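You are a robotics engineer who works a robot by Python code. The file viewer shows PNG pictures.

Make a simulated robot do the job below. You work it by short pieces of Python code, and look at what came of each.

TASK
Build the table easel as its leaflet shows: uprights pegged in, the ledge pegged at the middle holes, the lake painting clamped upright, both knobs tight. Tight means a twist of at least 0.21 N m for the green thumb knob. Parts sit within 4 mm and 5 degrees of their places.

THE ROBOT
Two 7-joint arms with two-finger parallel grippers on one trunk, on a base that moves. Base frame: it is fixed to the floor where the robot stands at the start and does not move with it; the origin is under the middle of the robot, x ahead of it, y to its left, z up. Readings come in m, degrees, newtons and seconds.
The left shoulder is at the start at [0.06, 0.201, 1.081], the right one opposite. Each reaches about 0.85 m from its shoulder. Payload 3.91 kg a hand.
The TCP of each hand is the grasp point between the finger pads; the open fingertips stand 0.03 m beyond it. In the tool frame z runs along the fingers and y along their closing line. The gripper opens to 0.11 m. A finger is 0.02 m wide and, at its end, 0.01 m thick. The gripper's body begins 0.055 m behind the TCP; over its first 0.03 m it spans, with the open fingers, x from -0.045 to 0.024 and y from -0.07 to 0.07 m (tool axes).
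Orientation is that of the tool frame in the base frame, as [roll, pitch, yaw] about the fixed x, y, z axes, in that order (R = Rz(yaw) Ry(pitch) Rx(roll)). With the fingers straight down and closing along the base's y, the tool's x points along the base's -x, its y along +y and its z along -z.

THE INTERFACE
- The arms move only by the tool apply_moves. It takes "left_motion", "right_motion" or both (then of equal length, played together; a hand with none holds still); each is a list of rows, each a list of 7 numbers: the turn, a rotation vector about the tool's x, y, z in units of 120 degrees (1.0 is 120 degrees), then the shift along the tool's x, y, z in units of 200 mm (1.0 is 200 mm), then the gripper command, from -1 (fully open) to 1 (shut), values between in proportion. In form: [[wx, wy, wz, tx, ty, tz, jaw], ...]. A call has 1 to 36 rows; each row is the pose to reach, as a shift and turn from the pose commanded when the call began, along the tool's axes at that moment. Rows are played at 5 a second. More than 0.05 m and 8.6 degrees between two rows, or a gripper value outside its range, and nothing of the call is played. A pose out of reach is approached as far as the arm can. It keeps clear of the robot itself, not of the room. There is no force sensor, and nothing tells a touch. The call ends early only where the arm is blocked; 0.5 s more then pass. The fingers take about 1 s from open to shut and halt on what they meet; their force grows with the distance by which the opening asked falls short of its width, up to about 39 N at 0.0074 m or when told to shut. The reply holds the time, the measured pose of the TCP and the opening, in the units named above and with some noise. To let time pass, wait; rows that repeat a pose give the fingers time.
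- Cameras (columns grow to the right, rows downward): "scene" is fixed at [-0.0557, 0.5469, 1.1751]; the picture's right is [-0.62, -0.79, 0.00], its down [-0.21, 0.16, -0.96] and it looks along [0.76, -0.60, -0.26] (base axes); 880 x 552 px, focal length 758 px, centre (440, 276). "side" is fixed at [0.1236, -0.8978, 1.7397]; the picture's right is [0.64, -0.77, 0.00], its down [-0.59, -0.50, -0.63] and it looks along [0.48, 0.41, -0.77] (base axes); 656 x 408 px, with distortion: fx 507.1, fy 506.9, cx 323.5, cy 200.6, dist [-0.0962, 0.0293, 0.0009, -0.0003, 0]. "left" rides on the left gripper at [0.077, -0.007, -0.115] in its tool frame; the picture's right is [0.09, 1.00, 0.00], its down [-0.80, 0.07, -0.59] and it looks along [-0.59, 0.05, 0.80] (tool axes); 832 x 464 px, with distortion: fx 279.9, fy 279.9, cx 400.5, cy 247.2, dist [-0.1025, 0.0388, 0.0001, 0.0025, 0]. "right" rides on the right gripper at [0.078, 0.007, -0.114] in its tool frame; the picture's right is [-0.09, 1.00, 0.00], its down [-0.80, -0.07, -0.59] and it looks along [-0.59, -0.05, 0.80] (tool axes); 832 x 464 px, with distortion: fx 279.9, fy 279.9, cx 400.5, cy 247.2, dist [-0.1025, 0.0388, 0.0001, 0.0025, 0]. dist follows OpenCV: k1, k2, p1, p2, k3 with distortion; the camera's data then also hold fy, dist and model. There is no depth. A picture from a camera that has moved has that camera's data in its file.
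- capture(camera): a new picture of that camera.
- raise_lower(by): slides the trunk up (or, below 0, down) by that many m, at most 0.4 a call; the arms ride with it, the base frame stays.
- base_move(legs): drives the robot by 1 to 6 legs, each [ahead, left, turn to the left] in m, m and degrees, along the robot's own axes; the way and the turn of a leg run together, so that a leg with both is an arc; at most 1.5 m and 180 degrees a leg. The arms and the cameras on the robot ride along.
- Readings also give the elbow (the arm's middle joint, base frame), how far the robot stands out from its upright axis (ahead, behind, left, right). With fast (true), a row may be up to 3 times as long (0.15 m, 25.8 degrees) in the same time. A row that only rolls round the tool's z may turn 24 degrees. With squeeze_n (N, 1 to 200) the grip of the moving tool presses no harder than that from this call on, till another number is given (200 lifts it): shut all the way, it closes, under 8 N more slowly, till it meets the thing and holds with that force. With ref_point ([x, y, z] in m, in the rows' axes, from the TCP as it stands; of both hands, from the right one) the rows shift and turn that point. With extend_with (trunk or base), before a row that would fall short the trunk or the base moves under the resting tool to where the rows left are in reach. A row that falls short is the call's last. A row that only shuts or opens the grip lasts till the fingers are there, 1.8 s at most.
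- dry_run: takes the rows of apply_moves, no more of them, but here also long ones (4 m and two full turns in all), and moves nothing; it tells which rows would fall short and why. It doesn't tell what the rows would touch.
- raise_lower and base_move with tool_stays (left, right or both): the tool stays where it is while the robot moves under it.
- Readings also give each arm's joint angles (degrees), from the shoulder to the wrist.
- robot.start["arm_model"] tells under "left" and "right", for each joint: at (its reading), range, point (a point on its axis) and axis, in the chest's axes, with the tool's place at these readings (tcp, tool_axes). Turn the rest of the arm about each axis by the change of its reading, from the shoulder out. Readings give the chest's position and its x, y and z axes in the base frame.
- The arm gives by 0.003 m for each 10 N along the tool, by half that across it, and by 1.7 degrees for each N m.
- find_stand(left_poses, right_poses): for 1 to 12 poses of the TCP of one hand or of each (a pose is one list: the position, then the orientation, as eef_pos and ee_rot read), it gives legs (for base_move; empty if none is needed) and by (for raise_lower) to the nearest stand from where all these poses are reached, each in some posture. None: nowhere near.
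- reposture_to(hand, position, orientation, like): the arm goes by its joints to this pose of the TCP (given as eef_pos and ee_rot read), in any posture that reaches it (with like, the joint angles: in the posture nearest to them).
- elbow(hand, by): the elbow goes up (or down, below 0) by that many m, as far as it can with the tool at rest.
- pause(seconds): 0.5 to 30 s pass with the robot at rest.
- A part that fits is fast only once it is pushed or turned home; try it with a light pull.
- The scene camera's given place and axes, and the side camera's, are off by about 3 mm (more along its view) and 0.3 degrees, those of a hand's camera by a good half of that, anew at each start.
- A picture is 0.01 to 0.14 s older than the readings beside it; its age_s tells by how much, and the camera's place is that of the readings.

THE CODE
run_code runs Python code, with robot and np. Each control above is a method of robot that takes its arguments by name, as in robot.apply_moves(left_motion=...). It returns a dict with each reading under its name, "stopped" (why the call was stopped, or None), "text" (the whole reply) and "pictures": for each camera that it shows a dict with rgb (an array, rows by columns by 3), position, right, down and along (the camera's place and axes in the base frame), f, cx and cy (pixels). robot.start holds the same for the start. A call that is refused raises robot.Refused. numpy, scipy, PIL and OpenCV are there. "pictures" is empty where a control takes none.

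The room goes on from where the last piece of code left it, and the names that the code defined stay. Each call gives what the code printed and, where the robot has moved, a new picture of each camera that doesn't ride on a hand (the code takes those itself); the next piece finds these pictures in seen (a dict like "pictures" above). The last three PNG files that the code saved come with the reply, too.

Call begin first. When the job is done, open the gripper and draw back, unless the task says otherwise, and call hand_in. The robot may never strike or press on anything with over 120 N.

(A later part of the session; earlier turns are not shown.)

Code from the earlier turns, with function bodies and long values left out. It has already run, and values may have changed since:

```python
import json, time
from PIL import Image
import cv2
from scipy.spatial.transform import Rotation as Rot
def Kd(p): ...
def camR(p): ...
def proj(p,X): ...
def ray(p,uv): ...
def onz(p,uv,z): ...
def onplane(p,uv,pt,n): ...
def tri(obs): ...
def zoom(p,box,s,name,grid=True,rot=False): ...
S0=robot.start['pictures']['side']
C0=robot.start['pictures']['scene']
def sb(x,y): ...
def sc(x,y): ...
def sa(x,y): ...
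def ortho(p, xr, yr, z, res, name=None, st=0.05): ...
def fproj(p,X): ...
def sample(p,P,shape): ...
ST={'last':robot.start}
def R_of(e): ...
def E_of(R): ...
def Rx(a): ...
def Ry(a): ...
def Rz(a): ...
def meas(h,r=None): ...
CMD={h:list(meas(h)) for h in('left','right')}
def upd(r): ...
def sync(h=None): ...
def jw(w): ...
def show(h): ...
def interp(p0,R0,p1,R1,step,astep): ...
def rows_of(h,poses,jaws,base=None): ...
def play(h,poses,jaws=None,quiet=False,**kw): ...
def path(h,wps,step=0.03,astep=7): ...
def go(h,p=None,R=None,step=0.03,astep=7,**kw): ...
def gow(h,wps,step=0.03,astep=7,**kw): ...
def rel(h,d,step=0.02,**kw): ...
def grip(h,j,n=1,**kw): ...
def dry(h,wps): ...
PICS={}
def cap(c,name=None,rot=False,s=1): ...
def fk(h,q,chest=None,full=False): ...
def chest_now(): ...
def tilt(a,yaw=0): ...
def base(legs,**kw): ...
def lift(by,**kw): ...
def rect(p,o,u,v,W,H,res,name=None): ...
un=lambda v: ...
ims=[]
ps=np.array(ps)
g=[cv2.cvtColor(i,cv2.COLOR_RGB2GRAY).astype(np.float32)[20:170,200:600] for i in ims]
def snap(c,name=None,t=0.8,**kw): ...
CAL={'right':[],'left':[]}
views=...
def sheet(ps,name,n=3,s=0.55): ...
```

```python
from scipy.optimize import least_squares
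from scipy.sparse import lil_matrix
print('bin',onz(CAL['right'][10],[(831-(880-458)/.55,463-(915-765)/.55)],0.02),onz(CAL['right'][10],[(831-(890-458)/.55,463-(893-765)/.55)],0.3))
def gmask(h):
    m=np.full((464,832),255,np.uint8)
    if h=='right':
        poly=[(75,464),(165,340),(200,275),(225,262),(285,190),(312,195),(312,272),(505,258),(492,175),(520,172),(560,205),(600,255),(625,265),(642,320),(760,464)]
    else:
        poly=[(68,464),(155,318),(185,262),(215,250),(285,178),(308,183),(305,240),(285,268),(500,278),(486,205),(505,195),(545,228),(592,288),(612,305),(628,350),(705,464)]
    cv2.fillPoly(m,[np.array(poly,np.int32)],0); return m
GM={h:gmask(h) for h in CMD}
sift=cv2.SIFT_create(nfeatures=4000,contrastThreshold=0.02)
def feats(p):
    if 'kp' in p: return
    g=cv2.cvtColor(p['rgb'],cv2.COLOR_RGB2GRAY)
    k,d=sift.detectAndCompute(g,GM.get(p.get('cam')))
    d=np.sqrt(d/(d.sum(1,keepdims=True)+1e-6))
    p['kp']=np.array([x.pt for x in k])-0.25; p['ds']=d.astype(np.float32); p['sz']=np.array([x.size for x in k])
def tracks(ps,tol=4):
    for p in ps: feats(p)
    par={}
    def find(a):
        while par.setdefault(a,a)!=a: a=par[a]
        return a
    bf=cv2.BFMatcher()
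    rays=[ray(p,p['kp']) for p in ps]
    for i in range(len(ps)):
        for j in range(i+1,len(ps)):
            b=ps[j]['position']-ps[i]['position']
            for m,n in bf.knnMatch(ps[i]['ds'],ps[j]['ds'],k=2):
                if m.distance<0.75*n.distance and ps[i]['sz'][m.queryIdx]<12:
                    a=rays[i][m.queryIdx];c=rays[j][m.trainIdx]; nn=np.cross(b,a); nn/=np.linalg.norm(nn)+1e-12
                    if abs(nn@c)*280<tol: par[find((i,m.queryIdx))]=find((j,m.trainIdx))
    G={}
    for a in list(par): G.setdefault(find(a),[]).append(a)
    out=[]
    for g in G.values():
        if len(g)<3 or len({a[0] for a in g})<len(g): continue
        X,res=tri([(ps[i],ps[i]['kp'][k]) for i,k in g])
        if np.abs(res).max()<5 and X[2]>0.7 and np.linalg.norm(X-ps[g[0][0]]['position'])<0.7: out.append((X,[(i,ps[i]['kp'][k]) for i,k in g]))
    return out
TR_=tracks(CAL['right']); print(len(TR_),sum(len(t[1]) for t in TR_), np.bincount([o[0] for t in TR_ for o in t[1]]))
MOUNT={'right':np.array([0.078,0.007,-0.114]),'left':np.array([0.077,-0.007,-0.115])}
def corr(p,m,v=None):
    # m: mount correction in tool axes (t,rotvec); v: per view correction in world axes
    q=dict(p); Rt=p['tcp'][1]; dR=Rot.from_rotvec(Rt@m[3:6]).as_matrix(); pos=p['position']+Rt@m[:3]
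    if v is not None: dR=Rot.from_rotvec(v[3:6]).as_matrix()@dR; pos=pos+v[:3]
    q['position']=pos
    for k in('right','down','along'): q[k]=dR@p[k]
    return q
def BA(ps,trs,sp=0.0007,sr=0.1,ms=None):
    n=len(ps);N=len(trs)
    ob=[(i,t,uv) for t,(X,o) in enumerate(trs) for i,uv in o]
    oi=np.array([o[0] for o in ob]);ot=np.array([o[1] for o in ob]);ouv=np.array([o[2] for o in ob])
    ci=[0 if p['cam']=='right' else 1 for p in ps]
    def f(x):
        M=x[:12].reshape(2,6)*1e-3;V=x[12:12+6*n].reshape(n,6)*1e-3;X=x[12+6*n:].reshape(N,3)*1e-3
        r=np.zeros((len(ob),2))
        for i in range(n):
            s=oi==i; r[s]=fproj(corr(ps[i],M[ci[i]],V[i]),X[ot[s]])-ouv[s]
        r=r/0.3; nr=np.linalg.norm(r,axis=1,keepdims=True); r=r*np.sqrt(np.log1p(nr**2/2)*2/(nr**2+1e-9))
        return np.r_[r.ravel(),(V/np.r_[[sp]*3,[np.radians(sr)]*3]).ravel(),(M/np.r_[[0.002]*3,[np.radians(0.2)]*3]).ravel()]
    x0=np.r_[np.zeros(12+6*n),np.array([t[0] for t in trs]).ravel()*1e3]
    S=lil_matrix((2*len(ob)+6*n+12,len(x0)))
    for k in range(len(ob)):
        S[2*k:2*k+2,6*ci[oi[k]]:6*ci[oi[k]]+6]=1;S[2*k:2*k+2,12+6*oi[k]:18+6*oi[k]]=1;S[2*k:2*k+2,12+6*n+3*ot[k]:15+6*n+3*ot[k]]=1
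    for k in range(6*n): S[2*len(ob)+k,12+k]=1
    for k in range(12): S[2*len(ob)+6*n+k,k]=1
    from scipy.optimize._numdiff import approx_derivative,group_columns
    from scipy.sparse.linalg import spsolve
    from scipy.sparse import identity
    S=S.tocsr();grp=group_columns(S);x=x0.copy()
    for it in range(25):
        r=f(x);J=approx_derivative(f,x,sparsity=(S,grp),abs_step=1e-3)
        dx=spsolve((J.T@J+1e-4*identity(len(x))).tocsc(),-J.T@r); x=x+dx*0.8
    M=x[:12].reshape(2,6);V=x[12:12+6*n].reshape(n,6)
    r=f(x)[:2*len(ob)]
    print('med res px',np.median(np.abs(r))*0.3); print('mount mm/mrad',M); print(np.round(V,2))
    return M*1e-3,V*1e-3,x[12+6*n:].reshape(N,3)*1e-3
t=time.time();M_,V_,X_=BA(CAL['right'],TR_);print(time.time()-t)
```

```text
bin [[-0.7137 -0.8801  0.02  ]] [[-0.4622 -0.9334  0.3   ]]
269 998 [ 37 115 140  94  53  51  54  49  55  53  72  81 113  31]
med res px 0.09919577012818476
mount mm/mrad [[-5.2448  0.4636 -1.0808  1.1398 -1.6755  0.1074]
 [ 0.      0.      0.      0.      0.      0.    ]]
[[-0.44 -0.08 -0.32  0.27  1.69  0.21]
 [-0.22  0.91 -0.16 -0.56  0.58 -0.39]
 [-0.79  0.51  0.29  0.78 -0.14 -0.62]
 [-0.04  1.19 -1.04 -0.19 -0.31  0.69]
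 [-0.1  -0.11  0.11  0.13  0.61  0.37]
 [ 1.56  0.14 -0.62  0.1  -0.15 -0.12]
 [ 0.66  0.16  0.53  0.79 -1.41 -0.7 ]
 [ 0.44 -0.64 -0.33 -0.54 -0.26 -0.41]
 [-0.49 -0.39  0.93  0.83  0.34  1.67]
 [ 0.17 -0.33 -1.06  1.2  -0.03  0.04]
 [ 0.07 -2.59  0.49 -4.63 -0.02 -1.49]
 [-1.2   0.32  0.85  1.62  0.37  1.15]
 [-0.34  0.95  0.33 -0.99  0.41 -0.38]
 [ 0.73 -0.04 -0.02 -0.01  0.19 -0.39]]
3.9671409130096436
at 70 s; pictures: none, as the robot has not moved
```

```python
MC={'right':M_[0].copy(),'left':np.zeros(6)}
def T2W(p,X): return p['tcp'][0]+np.atleast_2d(X)@p['tcp'][1].T
def W2T(p,X): return (np.atleast_2d(X)-p['tcp'][0])@p['tcp'][1]
def over(p,segs,box,s,name=None,cols=None,rot=False,grid=True,pts=None):
    x0,y0,x1,y1=[int(b) for b in box]; H,W=p['rgb'].shape[:2]
    x0=max(x0,0);y0=max(y0,0);x1=min(x1,W);y1=min(y1,H)
    im=cv2.resize(np.ascontiguousarray(p['rgb'][y0:y1,x0:x1]),None,fx=s,fy=s,interpolation=cv2.INTER_CUBIC)
    for k,sg in enumerate(segs):
        sg=np.array(sg,float); P=np.vstack([np.linspace(sg[i],sg[i+1],10) for i in range(len(sg)-1)]) if len(sg)<12 else sg
        uv=fproj(p,P); ok=(uv[:,0]>-99)
        if ok.sum()<2: continue
        uv=(uv[ok]-[x0,y0]+.5)*s-.5
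        cv2.polylines(im,[np.round(uv*16).astype(np.int32)],False,cols[k] if cols else (0,255,255),1,cv2.LINE_AA,4)
    if pts is not None:
        for uv in fproj(p,np.atleast_2d(pts)):
            c=tuple(np.round((uv-[x0,y0]+.5)*s-.5).astype(int).tolist()); cv2.drawMarker(im,c,(0,255,0),cv2.MARKER_CROSS,9,1)
    if rot: im=np.ascontiguousarray(im[::-1,::-1])
    if grid:
        st=10 if s>=4.5 else (20 if s>=2.2 else 50); h,w=im.shape[:2]
        for x in range((x0//st+1)*st,x1,st):
            X=int((x-x0+.5)*s); X=w-1-X if rot else X; cv2.line(im,(X,0),(X,8),(255,255,0),1); cv2.putText(im,str(x),(X-12,20),0,0.38,(255,255,0),1)
        for y in range((y0//st+1)*st,y1,st):
            Y=int((y-y0+.5)*s); Y=h-1-Y if rot else Y; cv2.line(im,(0,Y),(8,Y),(255,255,0),1); cv2.putText(im,str(y),(10,Y+4),0,0.38,(255,255,0),1)
    if name: Image.fromarray(im).save(name)
    return im
def fing(p,w): return [T2W(p,[(0.01,s*w/2,-0.05),(0.01,s*w/2,0.03),(-0.01,s*w/2,0.03),(-0.01,s*w/2,-0.05)]) for s in(-1,1)]
p=CAL['right'][5]
a=over(p,fing(p,0.11),(200,160,620,290),3.2); b=over(corr(p,MC['right']),fing(p,0.11),(200,160,620,290),3.2)
Image.fromarray(np.vstack([a,b])).save('a.png')
```

```text
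at 70 s; pictures: a.png
```

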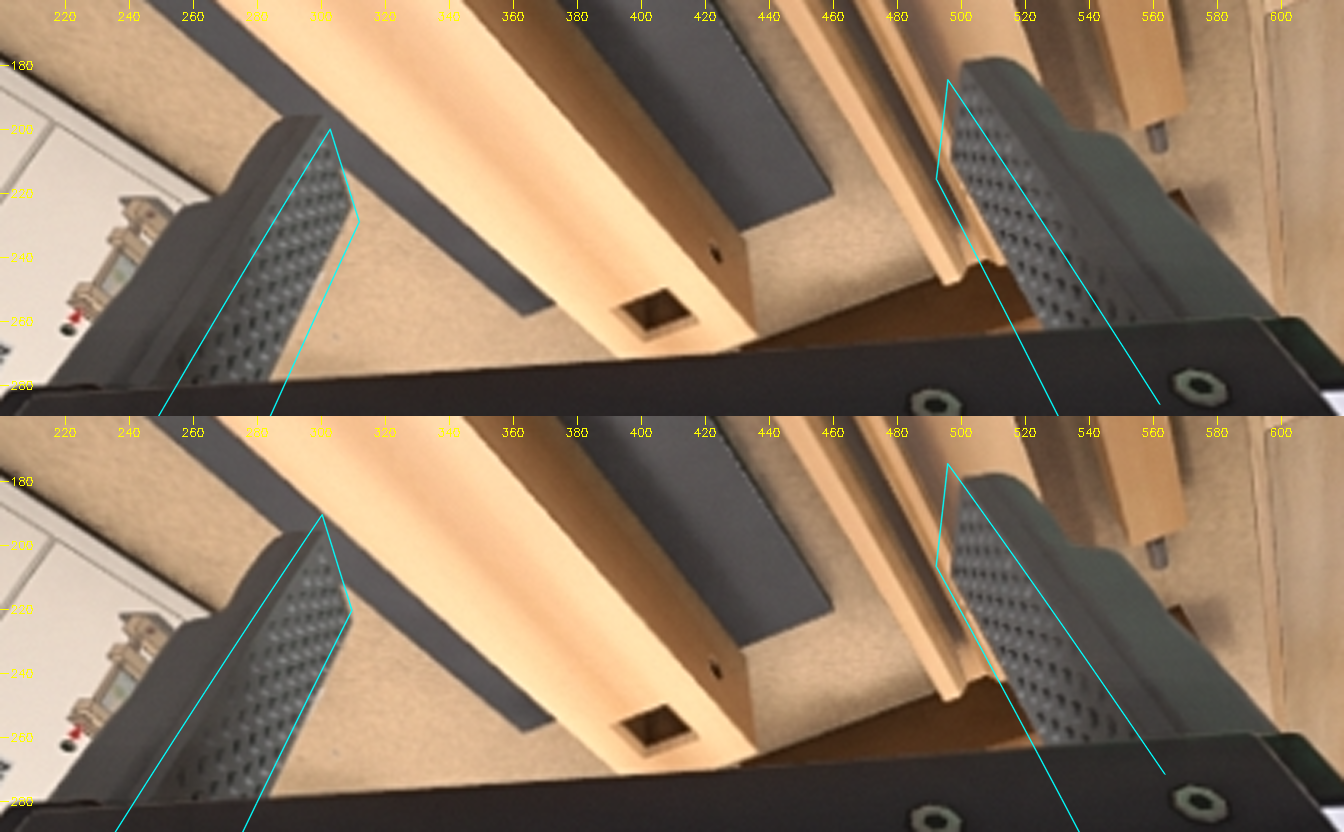

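```python
from scipy.ndimage import map_coordinates
CR=[corr(p,M_[0],v) for p,v in zip(CAL['right'],V_)]
def cc(p): return corr(p,MC[p['cam']])
def boxe(c,R,sz):
    # edges with the normals of the two adjoining faces
    c=np.array(c,float);h=np.array(sz,float)/2;E=[]
    for a in range(3):
        b,d=(a+1)%3,(a+2)%3
        for sb_ in(-1,1):
            for sd in(-1,1):
                m=c+R[:,b]*sb_*h[b]+R[:,d]*sd*h[d]
                E.append((m-R[:,a]*h[a],m+R[:,a]*h[a],[R[:,b]*sb_,R[:,d]*sd]))
    return E
def recte(c,R,sx,sy):
    c=np.array(c,float);P=[c+R[:,0]*a*sx/2+R[:,1]*b*sy/2 for a,b in[(-1,-1),(1,-1),(1,1),(-1,1),(-1,-1)]]
    return [(P[i],P[i+1],[R[:,2]]) for i in range(4)]
def circe(c,n,r,k=12,both=False):
    n=un(n);u=un(np.cross(n,[0.3,0.5,0.81]));v=np.cross(n,u);rr=r*2/(1+np.cos(np.pi/k))
    P=[np.array(c)+rr*(u*np.cos(t)+v*np.sin(t)) for t in np.linspace(0,2*np.pi,k+1)]
    return [(P[i],P[i+1],[n,-n] if both else [n]) for i in range(k)]
def visE(E,p,th=0.06): return [i for i,e in enumerate(E) if max(n@un(p['position']-(e[0]+e[1])/2) for n in e[2])>th]
def drawE(p,E,box=None,s=3,name=None,rot=None,**kw):
    segs=[E[i][:2] for i in visE(E,p)]
    if box is None:
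        uv=fproj(p,np.array([x for e in E for x in e[:2]])); uv=uv[uv[:,0]>-99]; box=(*(uv.min(0)-15),*(uv.max(0)+15))
    return over(p,segs,box,s,name,**kw)
def gimg(p):
    if 'g' not in p:
        f=cv2.GaussianBlur(p['rgb'].astype(np.float32),(0,0),0.7); p['g']=f
    return p['g']
def fitE(fn,x0,ps,rng=(6,4,2.5,2,1.5),prior=None,sp=3.0,minG=3,verbose=True,masks=None):
    x=np.array(x0,float);x0=x.copy(); prior=np.array(prior if prior is not None else [10.]*len(x),float)
    for R_ in rng:
        obs=[]
        for k,p in enumerate(ps):
            E=fn(x,p); I=[];Tt=[]
            for i in visE(E,p):
                uv=fproj(p,np.array(E[i][:2]))
                L=np.linalg.norm(uv[1]-uv[0]) if uv.min()>-99 else 300
                n=int(np.clip(L/sp,1,80)); I+=[i]*n; Tt+=list((np.arange(n)+.5)/n)
            if not I: obs.append(None); continue
            I=np.array(I);Tt=np.array(Tt)[:,None];A=np.array([e[0] for e in E])[I];B=np.array([e[1] for e in E])[I]
            P=A+(B-A)*Tt;uv=fproj(p,P);d=fproj(p,P+(B-A)*1e-3)-uv;d/=np.linalg.norm(d,axis=1,keepdims=True)+1e-12;nn=np.c_[-d[:,1],d[:,0]]
            H,W=p['rgb'].shape[:2];ok=(uv[:,0]>3)&(uv[:,0]<W-4)&(uv[:,1]>3)&(uv[:,1]<H-4)
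            mk=p.get('mask',GM.get(p.get('cam')))
            if mk is not None: ok&=mk[np.clip(uv[:,1],0,H-1).astype(int),np.clip(uv[:,0],0,W-1).astype(int)]>0
            ss=np.arange(-R_-0.75,R_+0.76,0.25);Q=uv[:,None,:]+nn[:,None,:]*ss[None,:,None];g=gimg(p)
            prof=sum(np.stack([map_coordinates(g[...,c],[(Q+d[:,None,:]*o)[...,1],(Q+d[:,None,:]*o)[...,0]],order=1,mode='nearest') for c in range(3)],-1) for o in(-1,0,1))/3
            G=np.linalg.norm(prof[:,4:]-prof[:,:-4],axis=2);s2=ss[2:-2]
            Gw=G*np.exp(-0.5*(s2/(R_*1.2))**2);loc=np.zeros_like(G,bool);loc[:,1:-1]=(G[:,1:-1]>=G[:,2:])&(G[:,1:-1]>=G[:,:-2]);Gw=Gw*loc
            j=np.clip(Gw.argmax(1),1,len(s2)-2);ar=np.arange(len(j));ok&=Gw[ar,j]>minG
            den=G[ar,j-1]-2*G[ar,j]+G[ar,j+1];off=np.where(den<-1e-6,0.5*(G[ar,j-1]-G[ar,j+1])/np.minimum(den,-1e-6),0)
            tgt=uv+nn*(s2[j]+0.25*np.clip(off,-1,1))[:,None]
            obs.append((I[ok],Tt[ok],tgt[ok],nn[ok]))
        def res(x):
            out=[]
            for p,o in zip(ps,obs):
                if o is None or len(o[0])==0: continue
                E=fn(x,p);A=np.array([e[0] for e in E])[o[0]];B=np.array([e[1] for e in E])[o[0]]
                out.append(((fproj(p,A+(B-A)*o[1])-o[2])*o[3]).sum(1))
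            return np.concatenate(out)
        for it in range(3):
            r=res(x);J=np.array([(res(x+np.eye(len(x))[i]*0.01)-r)/0.01 for i in range(len(x))]).T
            w=1/(1+(r/(R_*0.3))**2)
            Hs=J.T@(J*w[:,None])+np.diag(1/prior**2)
            x=x-np.linalg.solve(Hs,J.T@(w*r)+(x-x0)/prior**2)
    r=res(x)
    if verbose: print('fit',np.round(x,2),'n',len(r),'med',round(float(np.median(np.abs(r))),2),'sd',np.round(np.sqrt(np.diag(np.linalg.inv(Hs))),2))
    return x
def foot_m(x,p=None):
    cx,cy,zt,yaw,W,L,H,hs,hw,pz,hz,hr=x; R=Rz(yaw);c=np.array([cx,cy,zt])*1e-3
    E=[e for e in boxe(c-[0,0,H/2e3],R,np.array([W,L,H])*1e-3)]
    for s in(-1,1):
        E+=recte(c+R[:,1]*s*hs/2e3,R,hw*1e-3,hw*1e-3)
        E+=circe(c+R[:,1]*s*hs/2e3-R[:,0]*W/2e3-[0,0,hz*1e-3],-R[:,0],hr*1e-3)
    E+=recte(c+R[:,0]*0.0085-[0,0,pz*1e-3],R,0.139,0.24)
    return E
print(tri([(CR[1],(831-(640-458)/.55,463-181/.55)),(CR[12],(831-(141)/.55,463-(1227-1020)/.55)),(CR[8],(831-(1067-916)/.55,463-(706-510)/.55))]))
print(tri([(CR[1],(831-(767-458)/.55,463-170/.55)),(CR[12],(831-(313)/.55,463-(1209-1020)/.55)),(CR[6],(831-(262)/.55,463-(716-510)/.55))]))
```

```text
(array([ 0.6875, -0.4706,  0.7882]), [[0.3, -0.7], [-0.1, 0.3], [-0.0, 0.6]])
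(array([ 0.6886, -0.6616,  0.7872]), [[-2.4, 1.3], [2.7, -1.8], [0.2, 0.2]])
at 70 s; pictures: none, as the robot has not moved
```

```python
FT=fitE(foot_m,[688,-566,788,0.4,50,250,43,190,21,43,22,4],CR)
ims=[drawE(CR[i],foot_m(FT),(150,10,650,260),2.6,rot=True) for i in(1,12)]
Image.fromarray(np.vstack(ims)).save('a.png')
a=over(CR[12],[],(520,40,640,130),6,rot=True);b=over(CR[2],[],(320,20,440,110),6,rot=True);c=over(CR[6],[],(300,40,420,130),6,rot=True);d=over(CR[13],[],(490,150,610,240),6,rot=True)
Image.fromarray(np.vstack([np.hstack([a,b]),np.hstack([c,d])])).save('b.png')
```

```text
fit [ 686.95 -567.24  793.53    0.77   48.06  249.56   43.53  186.4    19.6    45.24   20.97    2.39] n 5948 med 0.2 sd [0.03 0.03 0.06 0.01 0.04 0.1  0.1  0.14 0.11 0.07 0.22 0.14]
at 70 s; pictures: a.png, b.png
```

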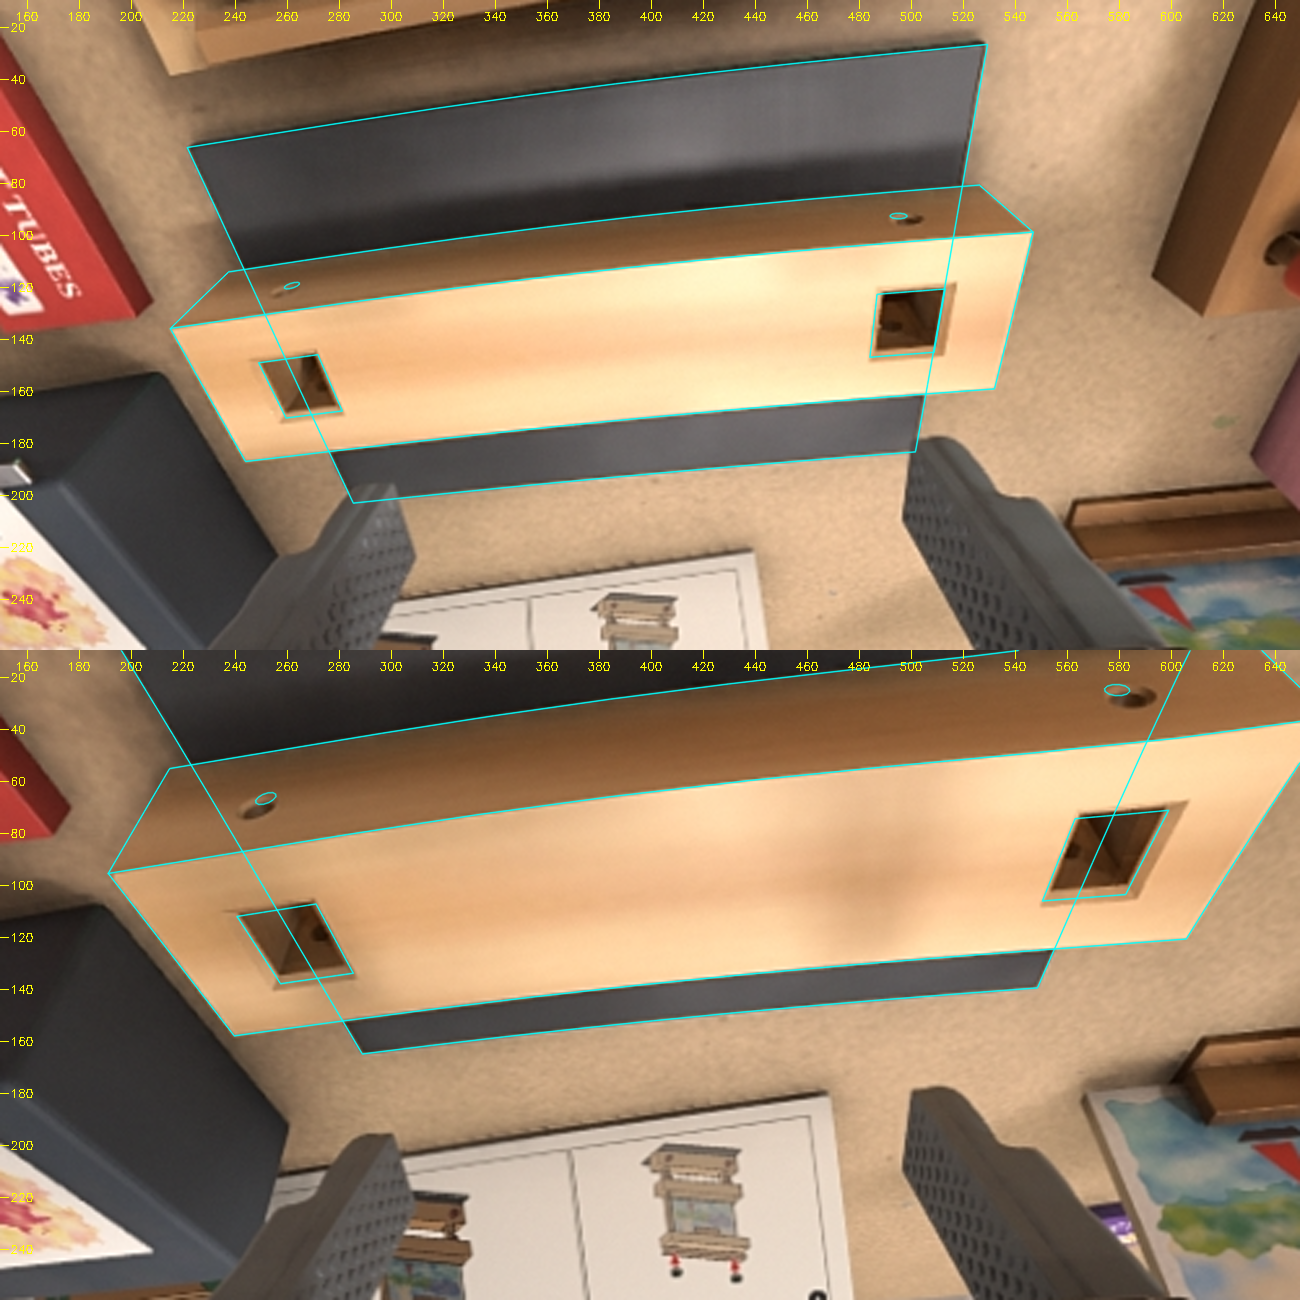

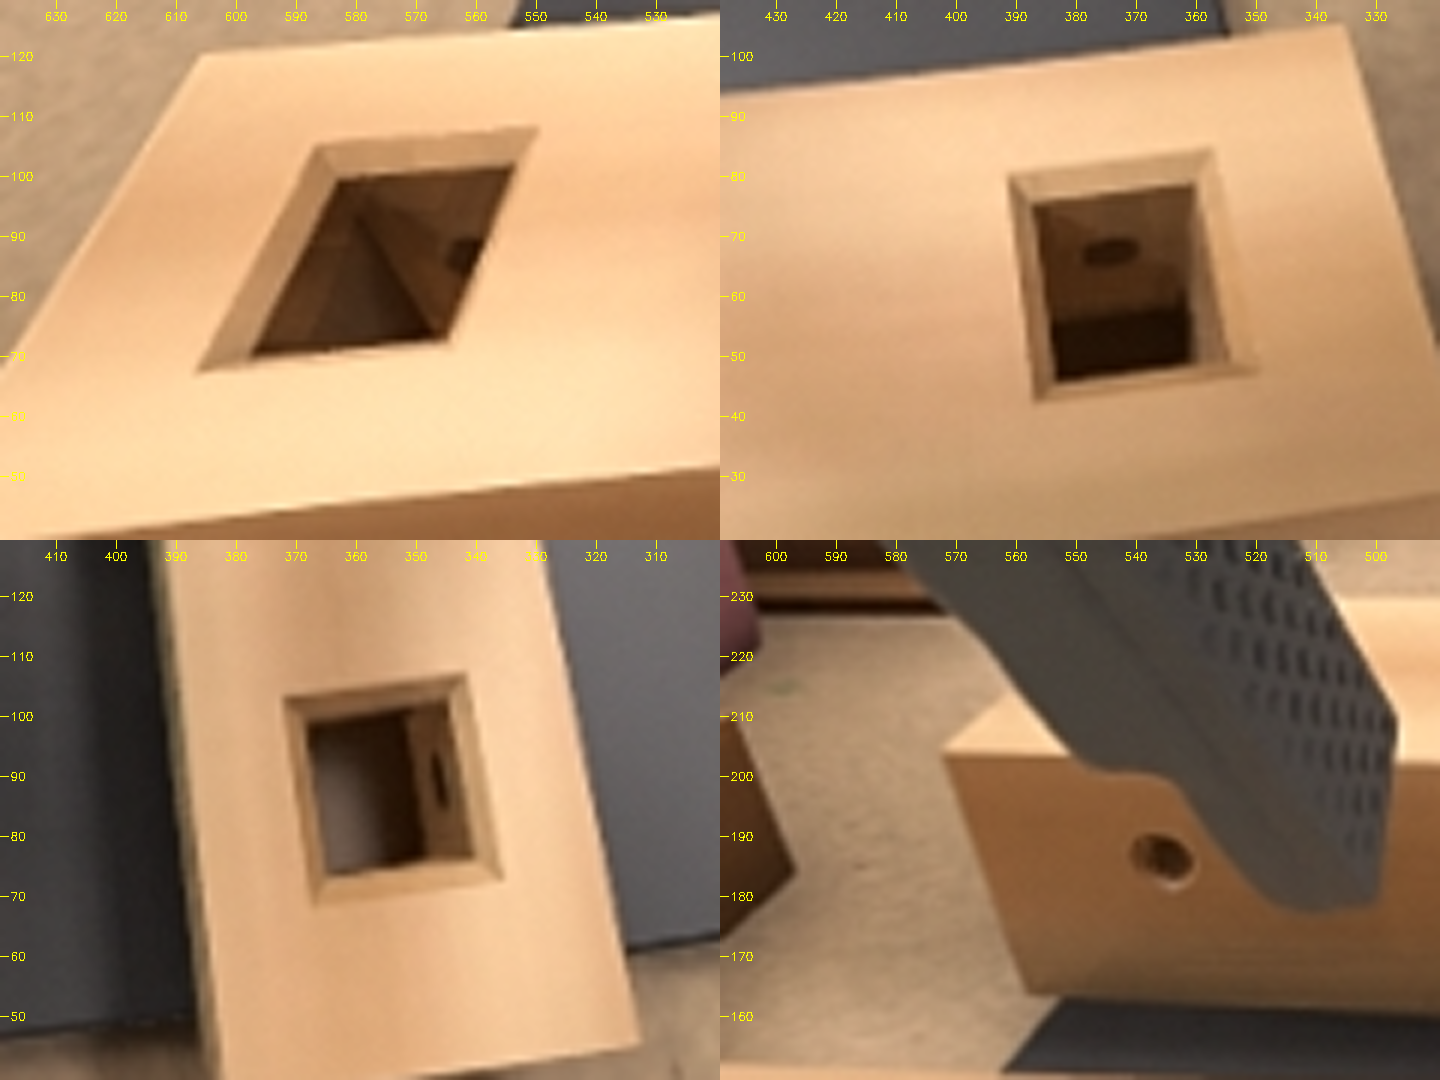

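```python
def foot_m(x,p=None):
    cx,cy,zt,yaw,W,L,H,hs,hw,pz,hz,hr,hi,hd=x; R=Rz(yaw);c=np.array([cx,cy,zt])*1e-3
    E=[e for e in boxe(c-[0,0,H/2e3],R,np.array([W,L,H])*1e-3)]
    for s in(-1,1):
        o=c+R[:,1]*s*hs/2e3
        E+=[(a,b,n) for a,b,n in recte(o,R,hw*1e-3,hw*1e-3)]
        for a,b,n in recte(o-[0,0,hd*1e-3],R,hi*1e-3,hi*1e-3):
            m=(a+b)/2-o; m[2]=0; E.append((a,b,[un(-un(m)*hd+np.array([0,0,(hw-hi)/2]))]))
        E+=circe(o-R[:,0]*W/2e3-[0,0,hz*1e-3],-R[:,0],hr*1e-3)
    E+=recte(c+R[:,0]*0.0085-[0,0,pz*1e-3],R,0.139,0.24)
    return E
FT=fitE(foot_m,[686.95,-567.24,793.5,0.77,48,250,44,190,22,45,19.5,4,18,2],CR,rng=(1.5,1.5,1.2))
ims=[drawE(CR[12],foot_m(FT),(500,10,660,130),4.5,rot=True),drawE(CR[2],foot_m(FT),(290,0,450,120),4.5,rot=True),drawE(CR[13],foot_m(FT),(470,140,630,260),4.5,rot=True),drawE(CR[6],foot_m(FT),(280,30,440,150),4.5,rot=True)]
Image.fromarray(np.vstack([np.hstack(ims[:2]),np.hstack(ims[2:])])).save('a.png')
PICS['A2']['cam']='right';PICS['A3']['cam']='right'
ortho(CR[0],(0.48,0.66),(-0.74,-0.40),0.761,0.00025,'b.png',0.02);
ortho(CR[0],(0.48,0.66),(-0.74,-0.40),0.775,0.00025,'c.png',0.02);
```

```text
fit [ 687.02 -567.23  793.49    0.77   48.08  249.61   43.61  189.74   22.93   45.29   18.13    4.94   18.37    2.7 ] n 6593 med 0.19 sd [0.03 0.03 0.06 0.01 0.05 0.1  0.1  0.09 0.08 0.07 0.19 0.11 0.08 0.09]
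at 70 s; pictures: a.png, b.png, c.png
```

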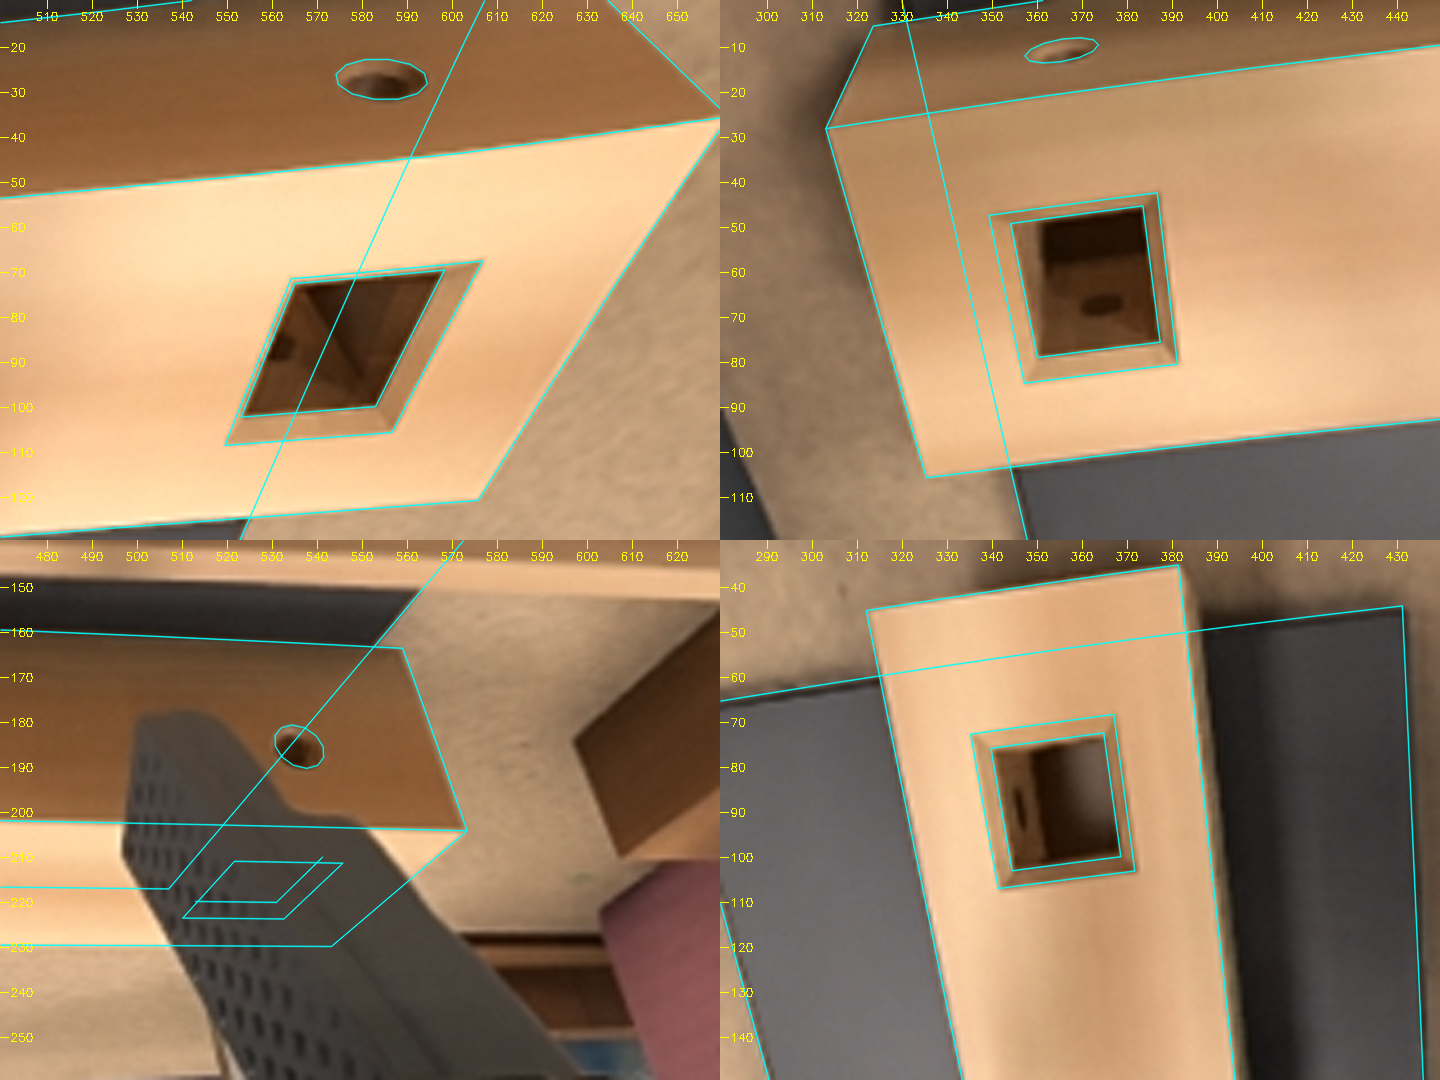

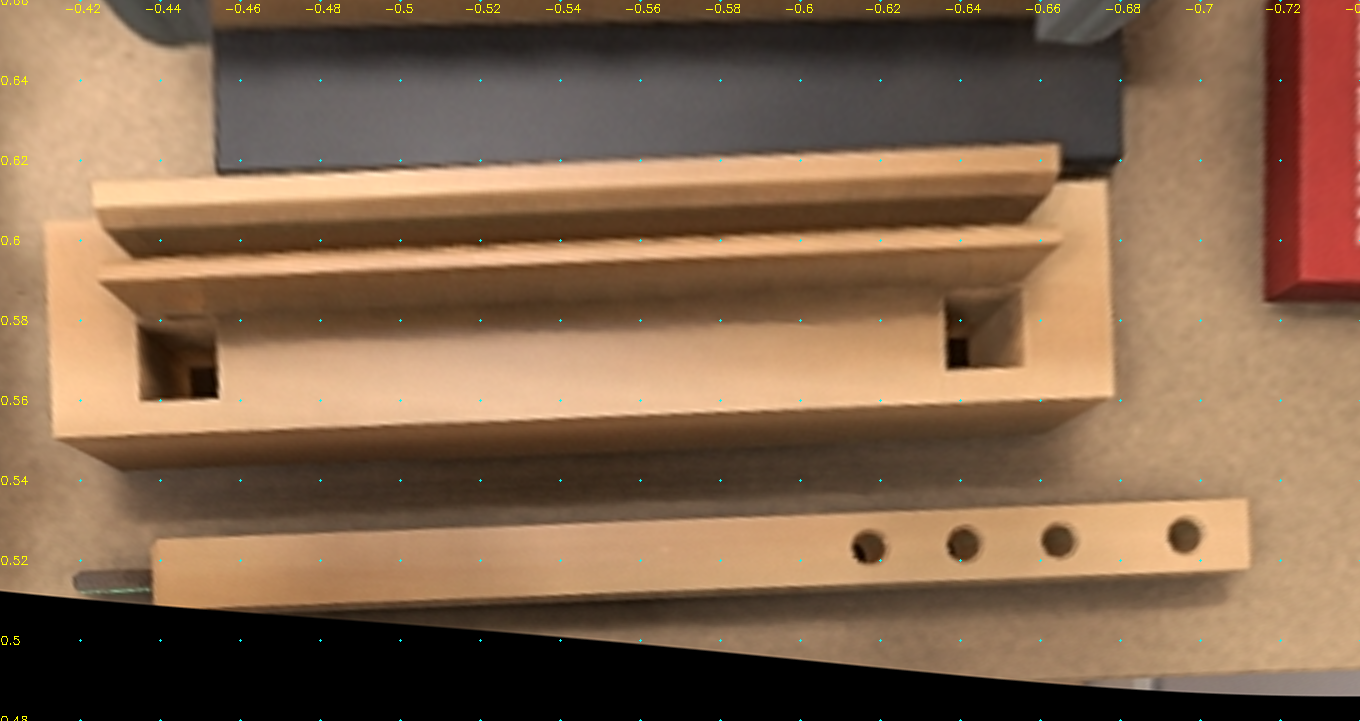

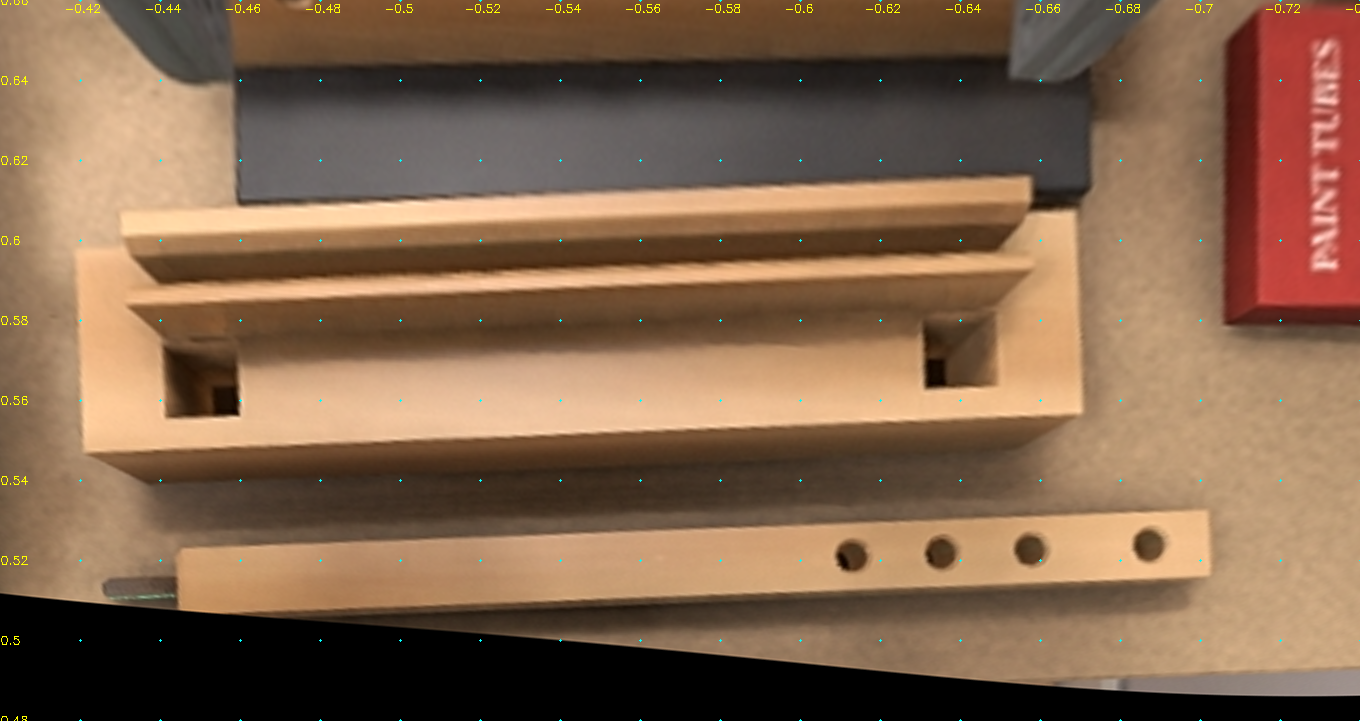

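```python
def upr_edges(o,R,W=18,T=18,L=275,hs=(16,48,72,96),hr=4.5,stud=20,sr=3):
    # o: bottom centre; R cols: hole axis (front normal = +col0), side, along (to stud)
    o=np.array(o,float)
    E=boxe(o+R[:,2]*L/2e3,R,np.array([T,W,L])*1e-3)
    for h in hs: E+=circe(o+R[:,2]*h*1e-3+R[:,0]*T/2e3,R[:,0],hr*1e-3)
    return E
def cyl_sil(a,b,r,p):
    a=np.array(a);b=np.array(b);d=un(b-a);v=p['position']-(a+b)/2;v=v-d*(v@d);D=np.linalg.norm(v);v/=D;w=np.cross(d,v)
    c=min(r/D,0.99);s=np.sqrt(1-c*c)
    return [(a+r*(c*v+k*s*w),b+r*(c*v+k*s*w),[v]) for k in(-1,1)]
def upr_lying(x,p):
    bx,by,zt,yaw,W,T,L,h0,h1,h2,h3,hr,st,sr=x
    d=Rz(yaw)@[0,1,0];R=np.c_[[0,0,1],np.cross(d,[0,0,1]),d];o=np.array([bx,by,zt-T/2])*1e-3
    E=upr_edges(o,R,W,T,L,(h0,h1,h2,h3),hr)
    E+=cyl_sil(o+d*L*1e-3,o+d*(L+st)*1e-3,sr*1e-3,p)
    return E
A2c=cc(PICS['A2']);A3c=cc(PICS['A3'])
UP=fitE(upr_lying,[526.5,-712,761,2.2,17.5,17,274,16,47.5,71,94.5,4.5,20,3],CR+[A2c,A3c],rng=(4,3,2,1.5))
def ledge_edges(c,R,W=52,L=250,H=30,hs=190,hw=19,ho=18,l1=(28.5,32),l2=(43,49),LL=212,LH=14,LH2=14):
    # c: centre of top face between the holes; R col0 -> groove side; distances in mm from the back edge
    c=np.array(c,float);k=1e-3;b=c-R[:,0]*ho*k
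    E=boxe(b+R[:,0]*W/2*k-R[:,2]*H/2*k,R,np.array([W,L,H])*k)
    for s in(-1,1): E+=recte(c+R[:,1]*s*hs/2*k,R,hw*k,hw*k)
    for l,lh in((l1,LH),(l2,LH2)): E+=boxe(b+R[:,0]*(l[0]+l[1])/2*k+R[:,2]*lh/2*k,R,np.array([l[1]-l[0],LL,lh])*k)
    return E
def ledge_ly(x,p): return ledge_edges(np.array(x[:3])*1e-3,Rz(x[3]),x[4],x[5],x[6],x[7],x[8],x[9],x[10:12],x[12:14],x[14],x[15],x[16])
LG=fitE(ledge_ly,[569,-545,775,2.2,51,249,30,190,19,18.5,29,32,43,49,210,15,15],CR+[A2c,A3c],rng=(3,3,2,1.5))
ims=[drawE(A3c,upr_lying(UP,A3c)+ledge_ly(LG,A3c),(110,80,530,250),3.3,rot=True),drawE(CR[6],upr_lying(UP,CR[6])+ledge_ly(LG,CR[6]),(250,20,670,250),3.3,rot=True)]
Image.fromarray(np.vstack(ims)).save('a.png')
a=over(A3c,[],(450,90,530,150),8,rot=True);b=over(A3c,[],(115,125,195,185),8,rot=True);c=over(A2c,[],(540,50,620,110),8,rot=True);d=over(A2c,[],(200,85,280,145),8,rot=True)
Image.fromarray(np.vstack([np.hstack([a,b]),np.hstack([c,d])])).save('b.png')
```

```text
fit [ 526.96 -712.84  760.04    2.12   17.88   16.38  275.19   16.21   47.95   71.64   95.41    4.17   20.06    2.79] n 2067 med 0.31 sd [ 0.04  0.16  0.09  0.02  0.05  0.21  0.24  0.21  0.22  0.22  0.21  0.05 10.    0.12]
fit [ 568.58 -545.08  775.94    2.19   50.4   248.87   33.57  189.03   18.42   16.95   27.64   30.54   40.25   48.94  206.76   18.05   16.32] n 6984 med 0.36 sd [0.06 0.04 0.05 0.01 0.05 0.1  0.15 0.11 0.08 0.06 0.04 0.05 0.04 0.05 0.17 0.14 0.09]
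at 70 s; pictures: a.png, b.png
```

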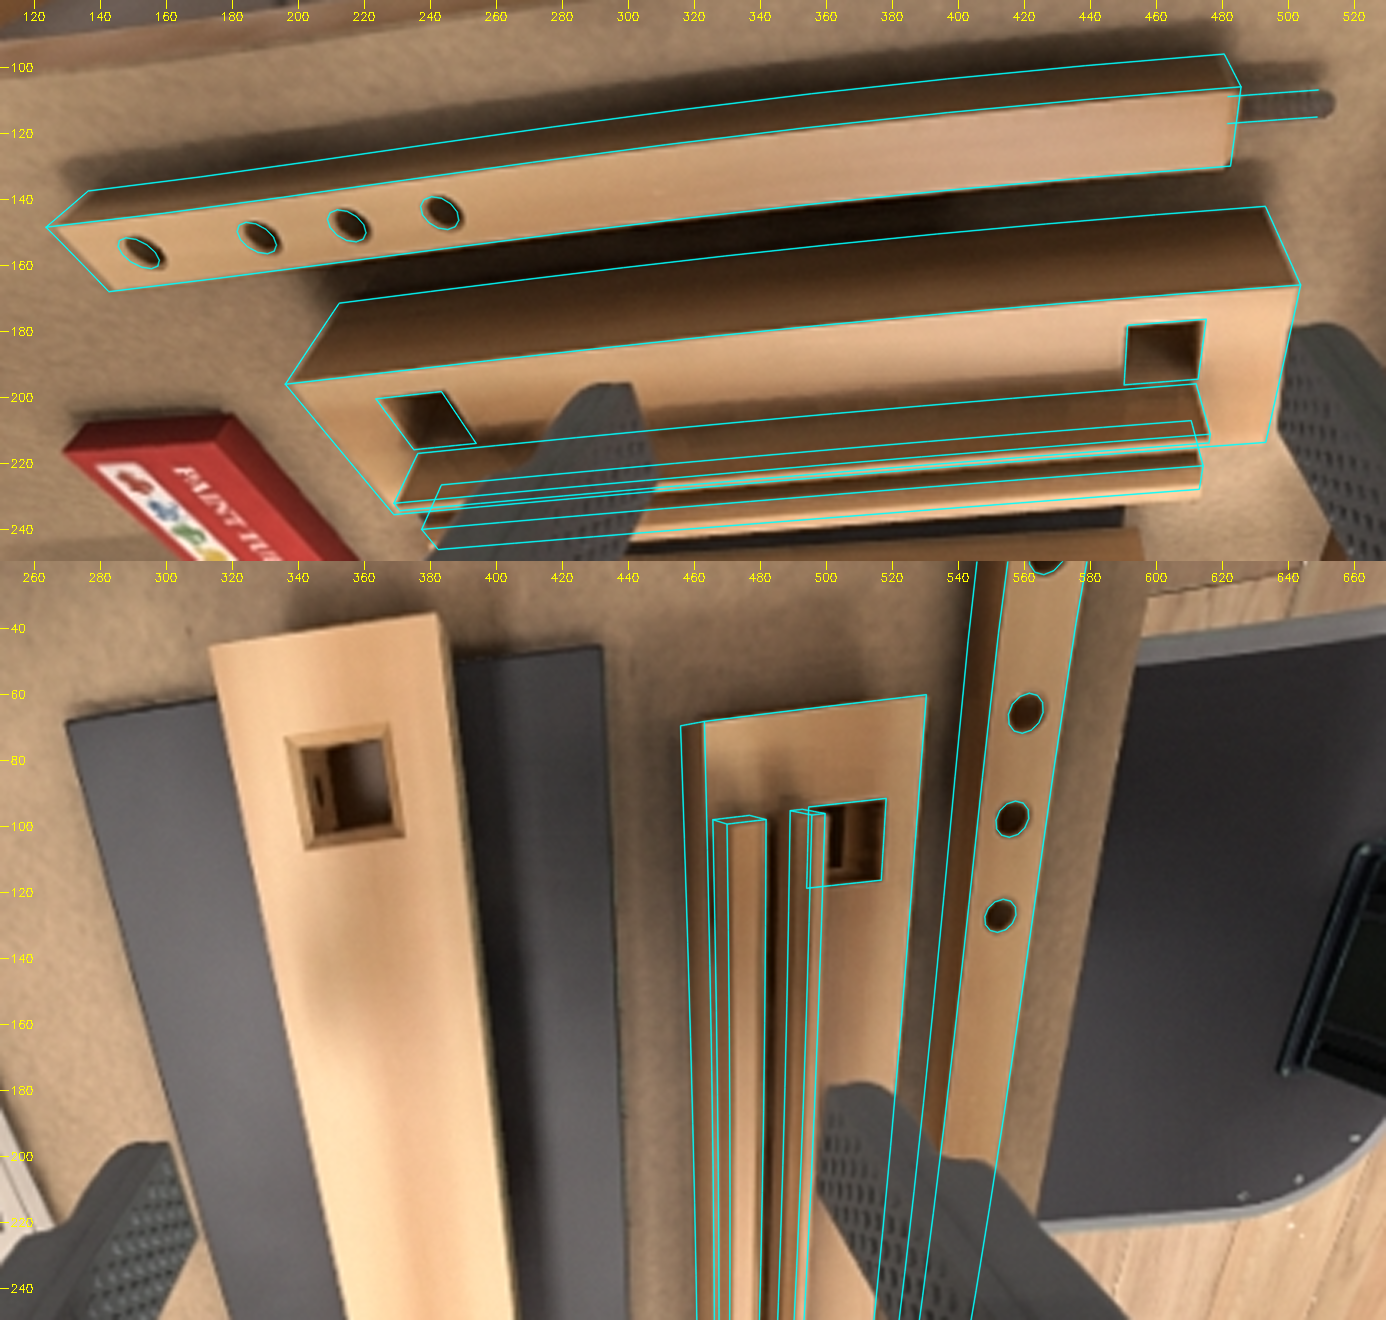

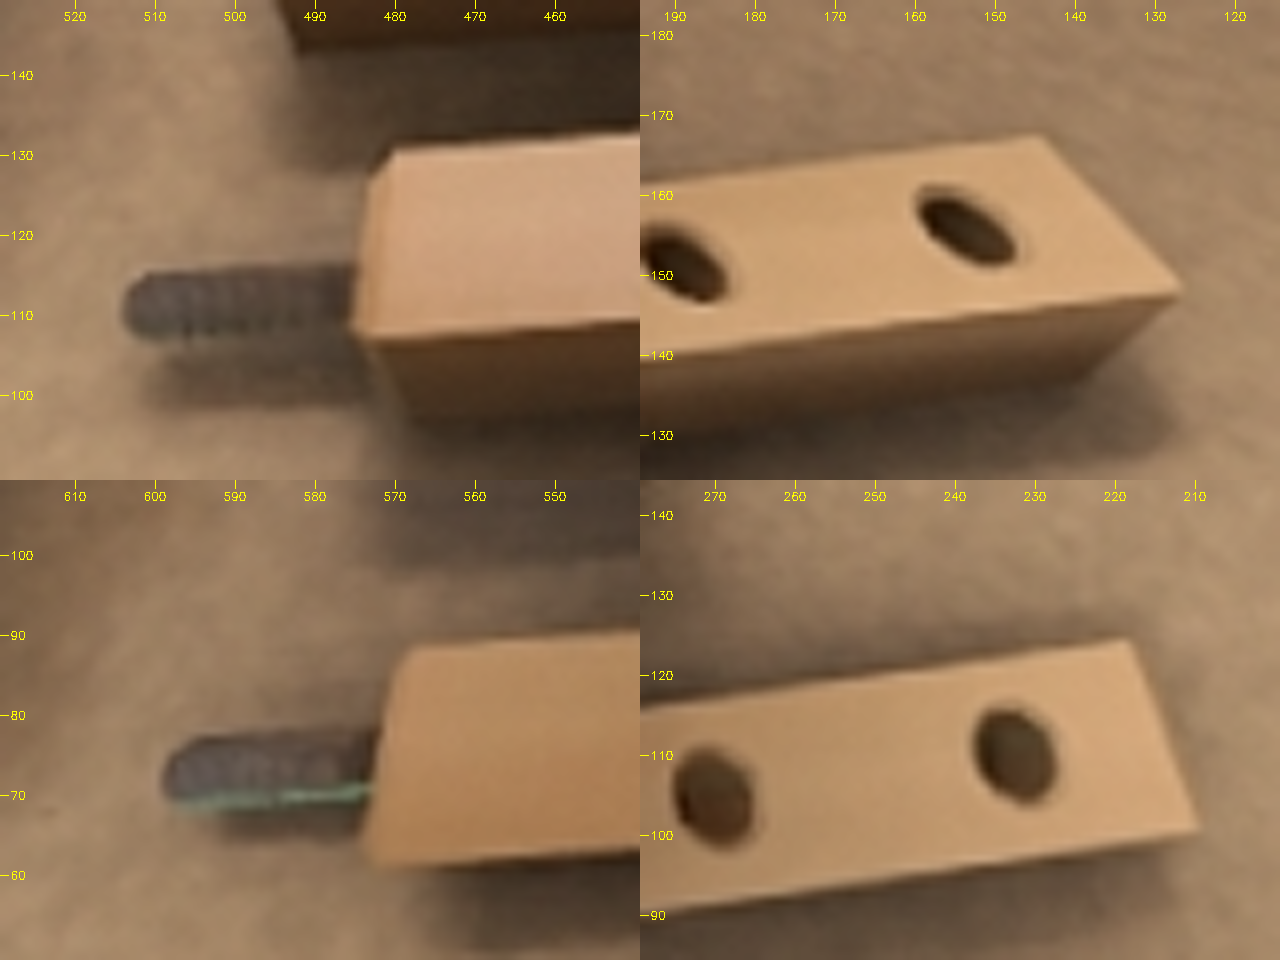

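```python
gow('right',[((0.60,-0.56,0.92),tilt(10,20)),((0.57,-0.46,0.87),tilt(15,70))])
P1=snap('right','P1',rot=True,s=1.5)
go('right',(0.66,-0.47,0.88),tilt(15,80))
P2=snap('right','P2',rot=True,s=1.5)
go('right',(0.76,-0.47,0.90),tilt(15,60))
P3=snap('right','P3',rot=True,s=1.5)
```

```text
right pos [ 0.5681 -0.4589  0.8706] rot [-180.0, 15.0, -109.7] w 0.1103 q [3.2, 57.4, 32.6, 100.1, -59.9, 40.4, -4.0] | err mm [-1.9  1.1  0.6] deg [-0.  -0.   0.3]
right pos [ 0.659  -0.4702  0.8807] rot [179.9, 14.7, -100.1] w 0.1103 q [6.5, 65.8, 38.6, 77.4, -52.8, 54.7, -32.2] | err mm [-1.  -0.2  0.7] deg [-0.28  0.15 -0.07]
right pos [ 0.7585 -0.4679  0.8988] rot [180.0, 14.7, -119.9] w 0.1103 q [-0.6, 73.9, 36.4, 50.4, -50.1, 62.9, -25.1] | err mm [-1.5  2.1 -1.2] deg [-0.26  0.15  0.1 ]
at 78 s; pictures: scene, side, P1.png, P2.png, P3.png
```

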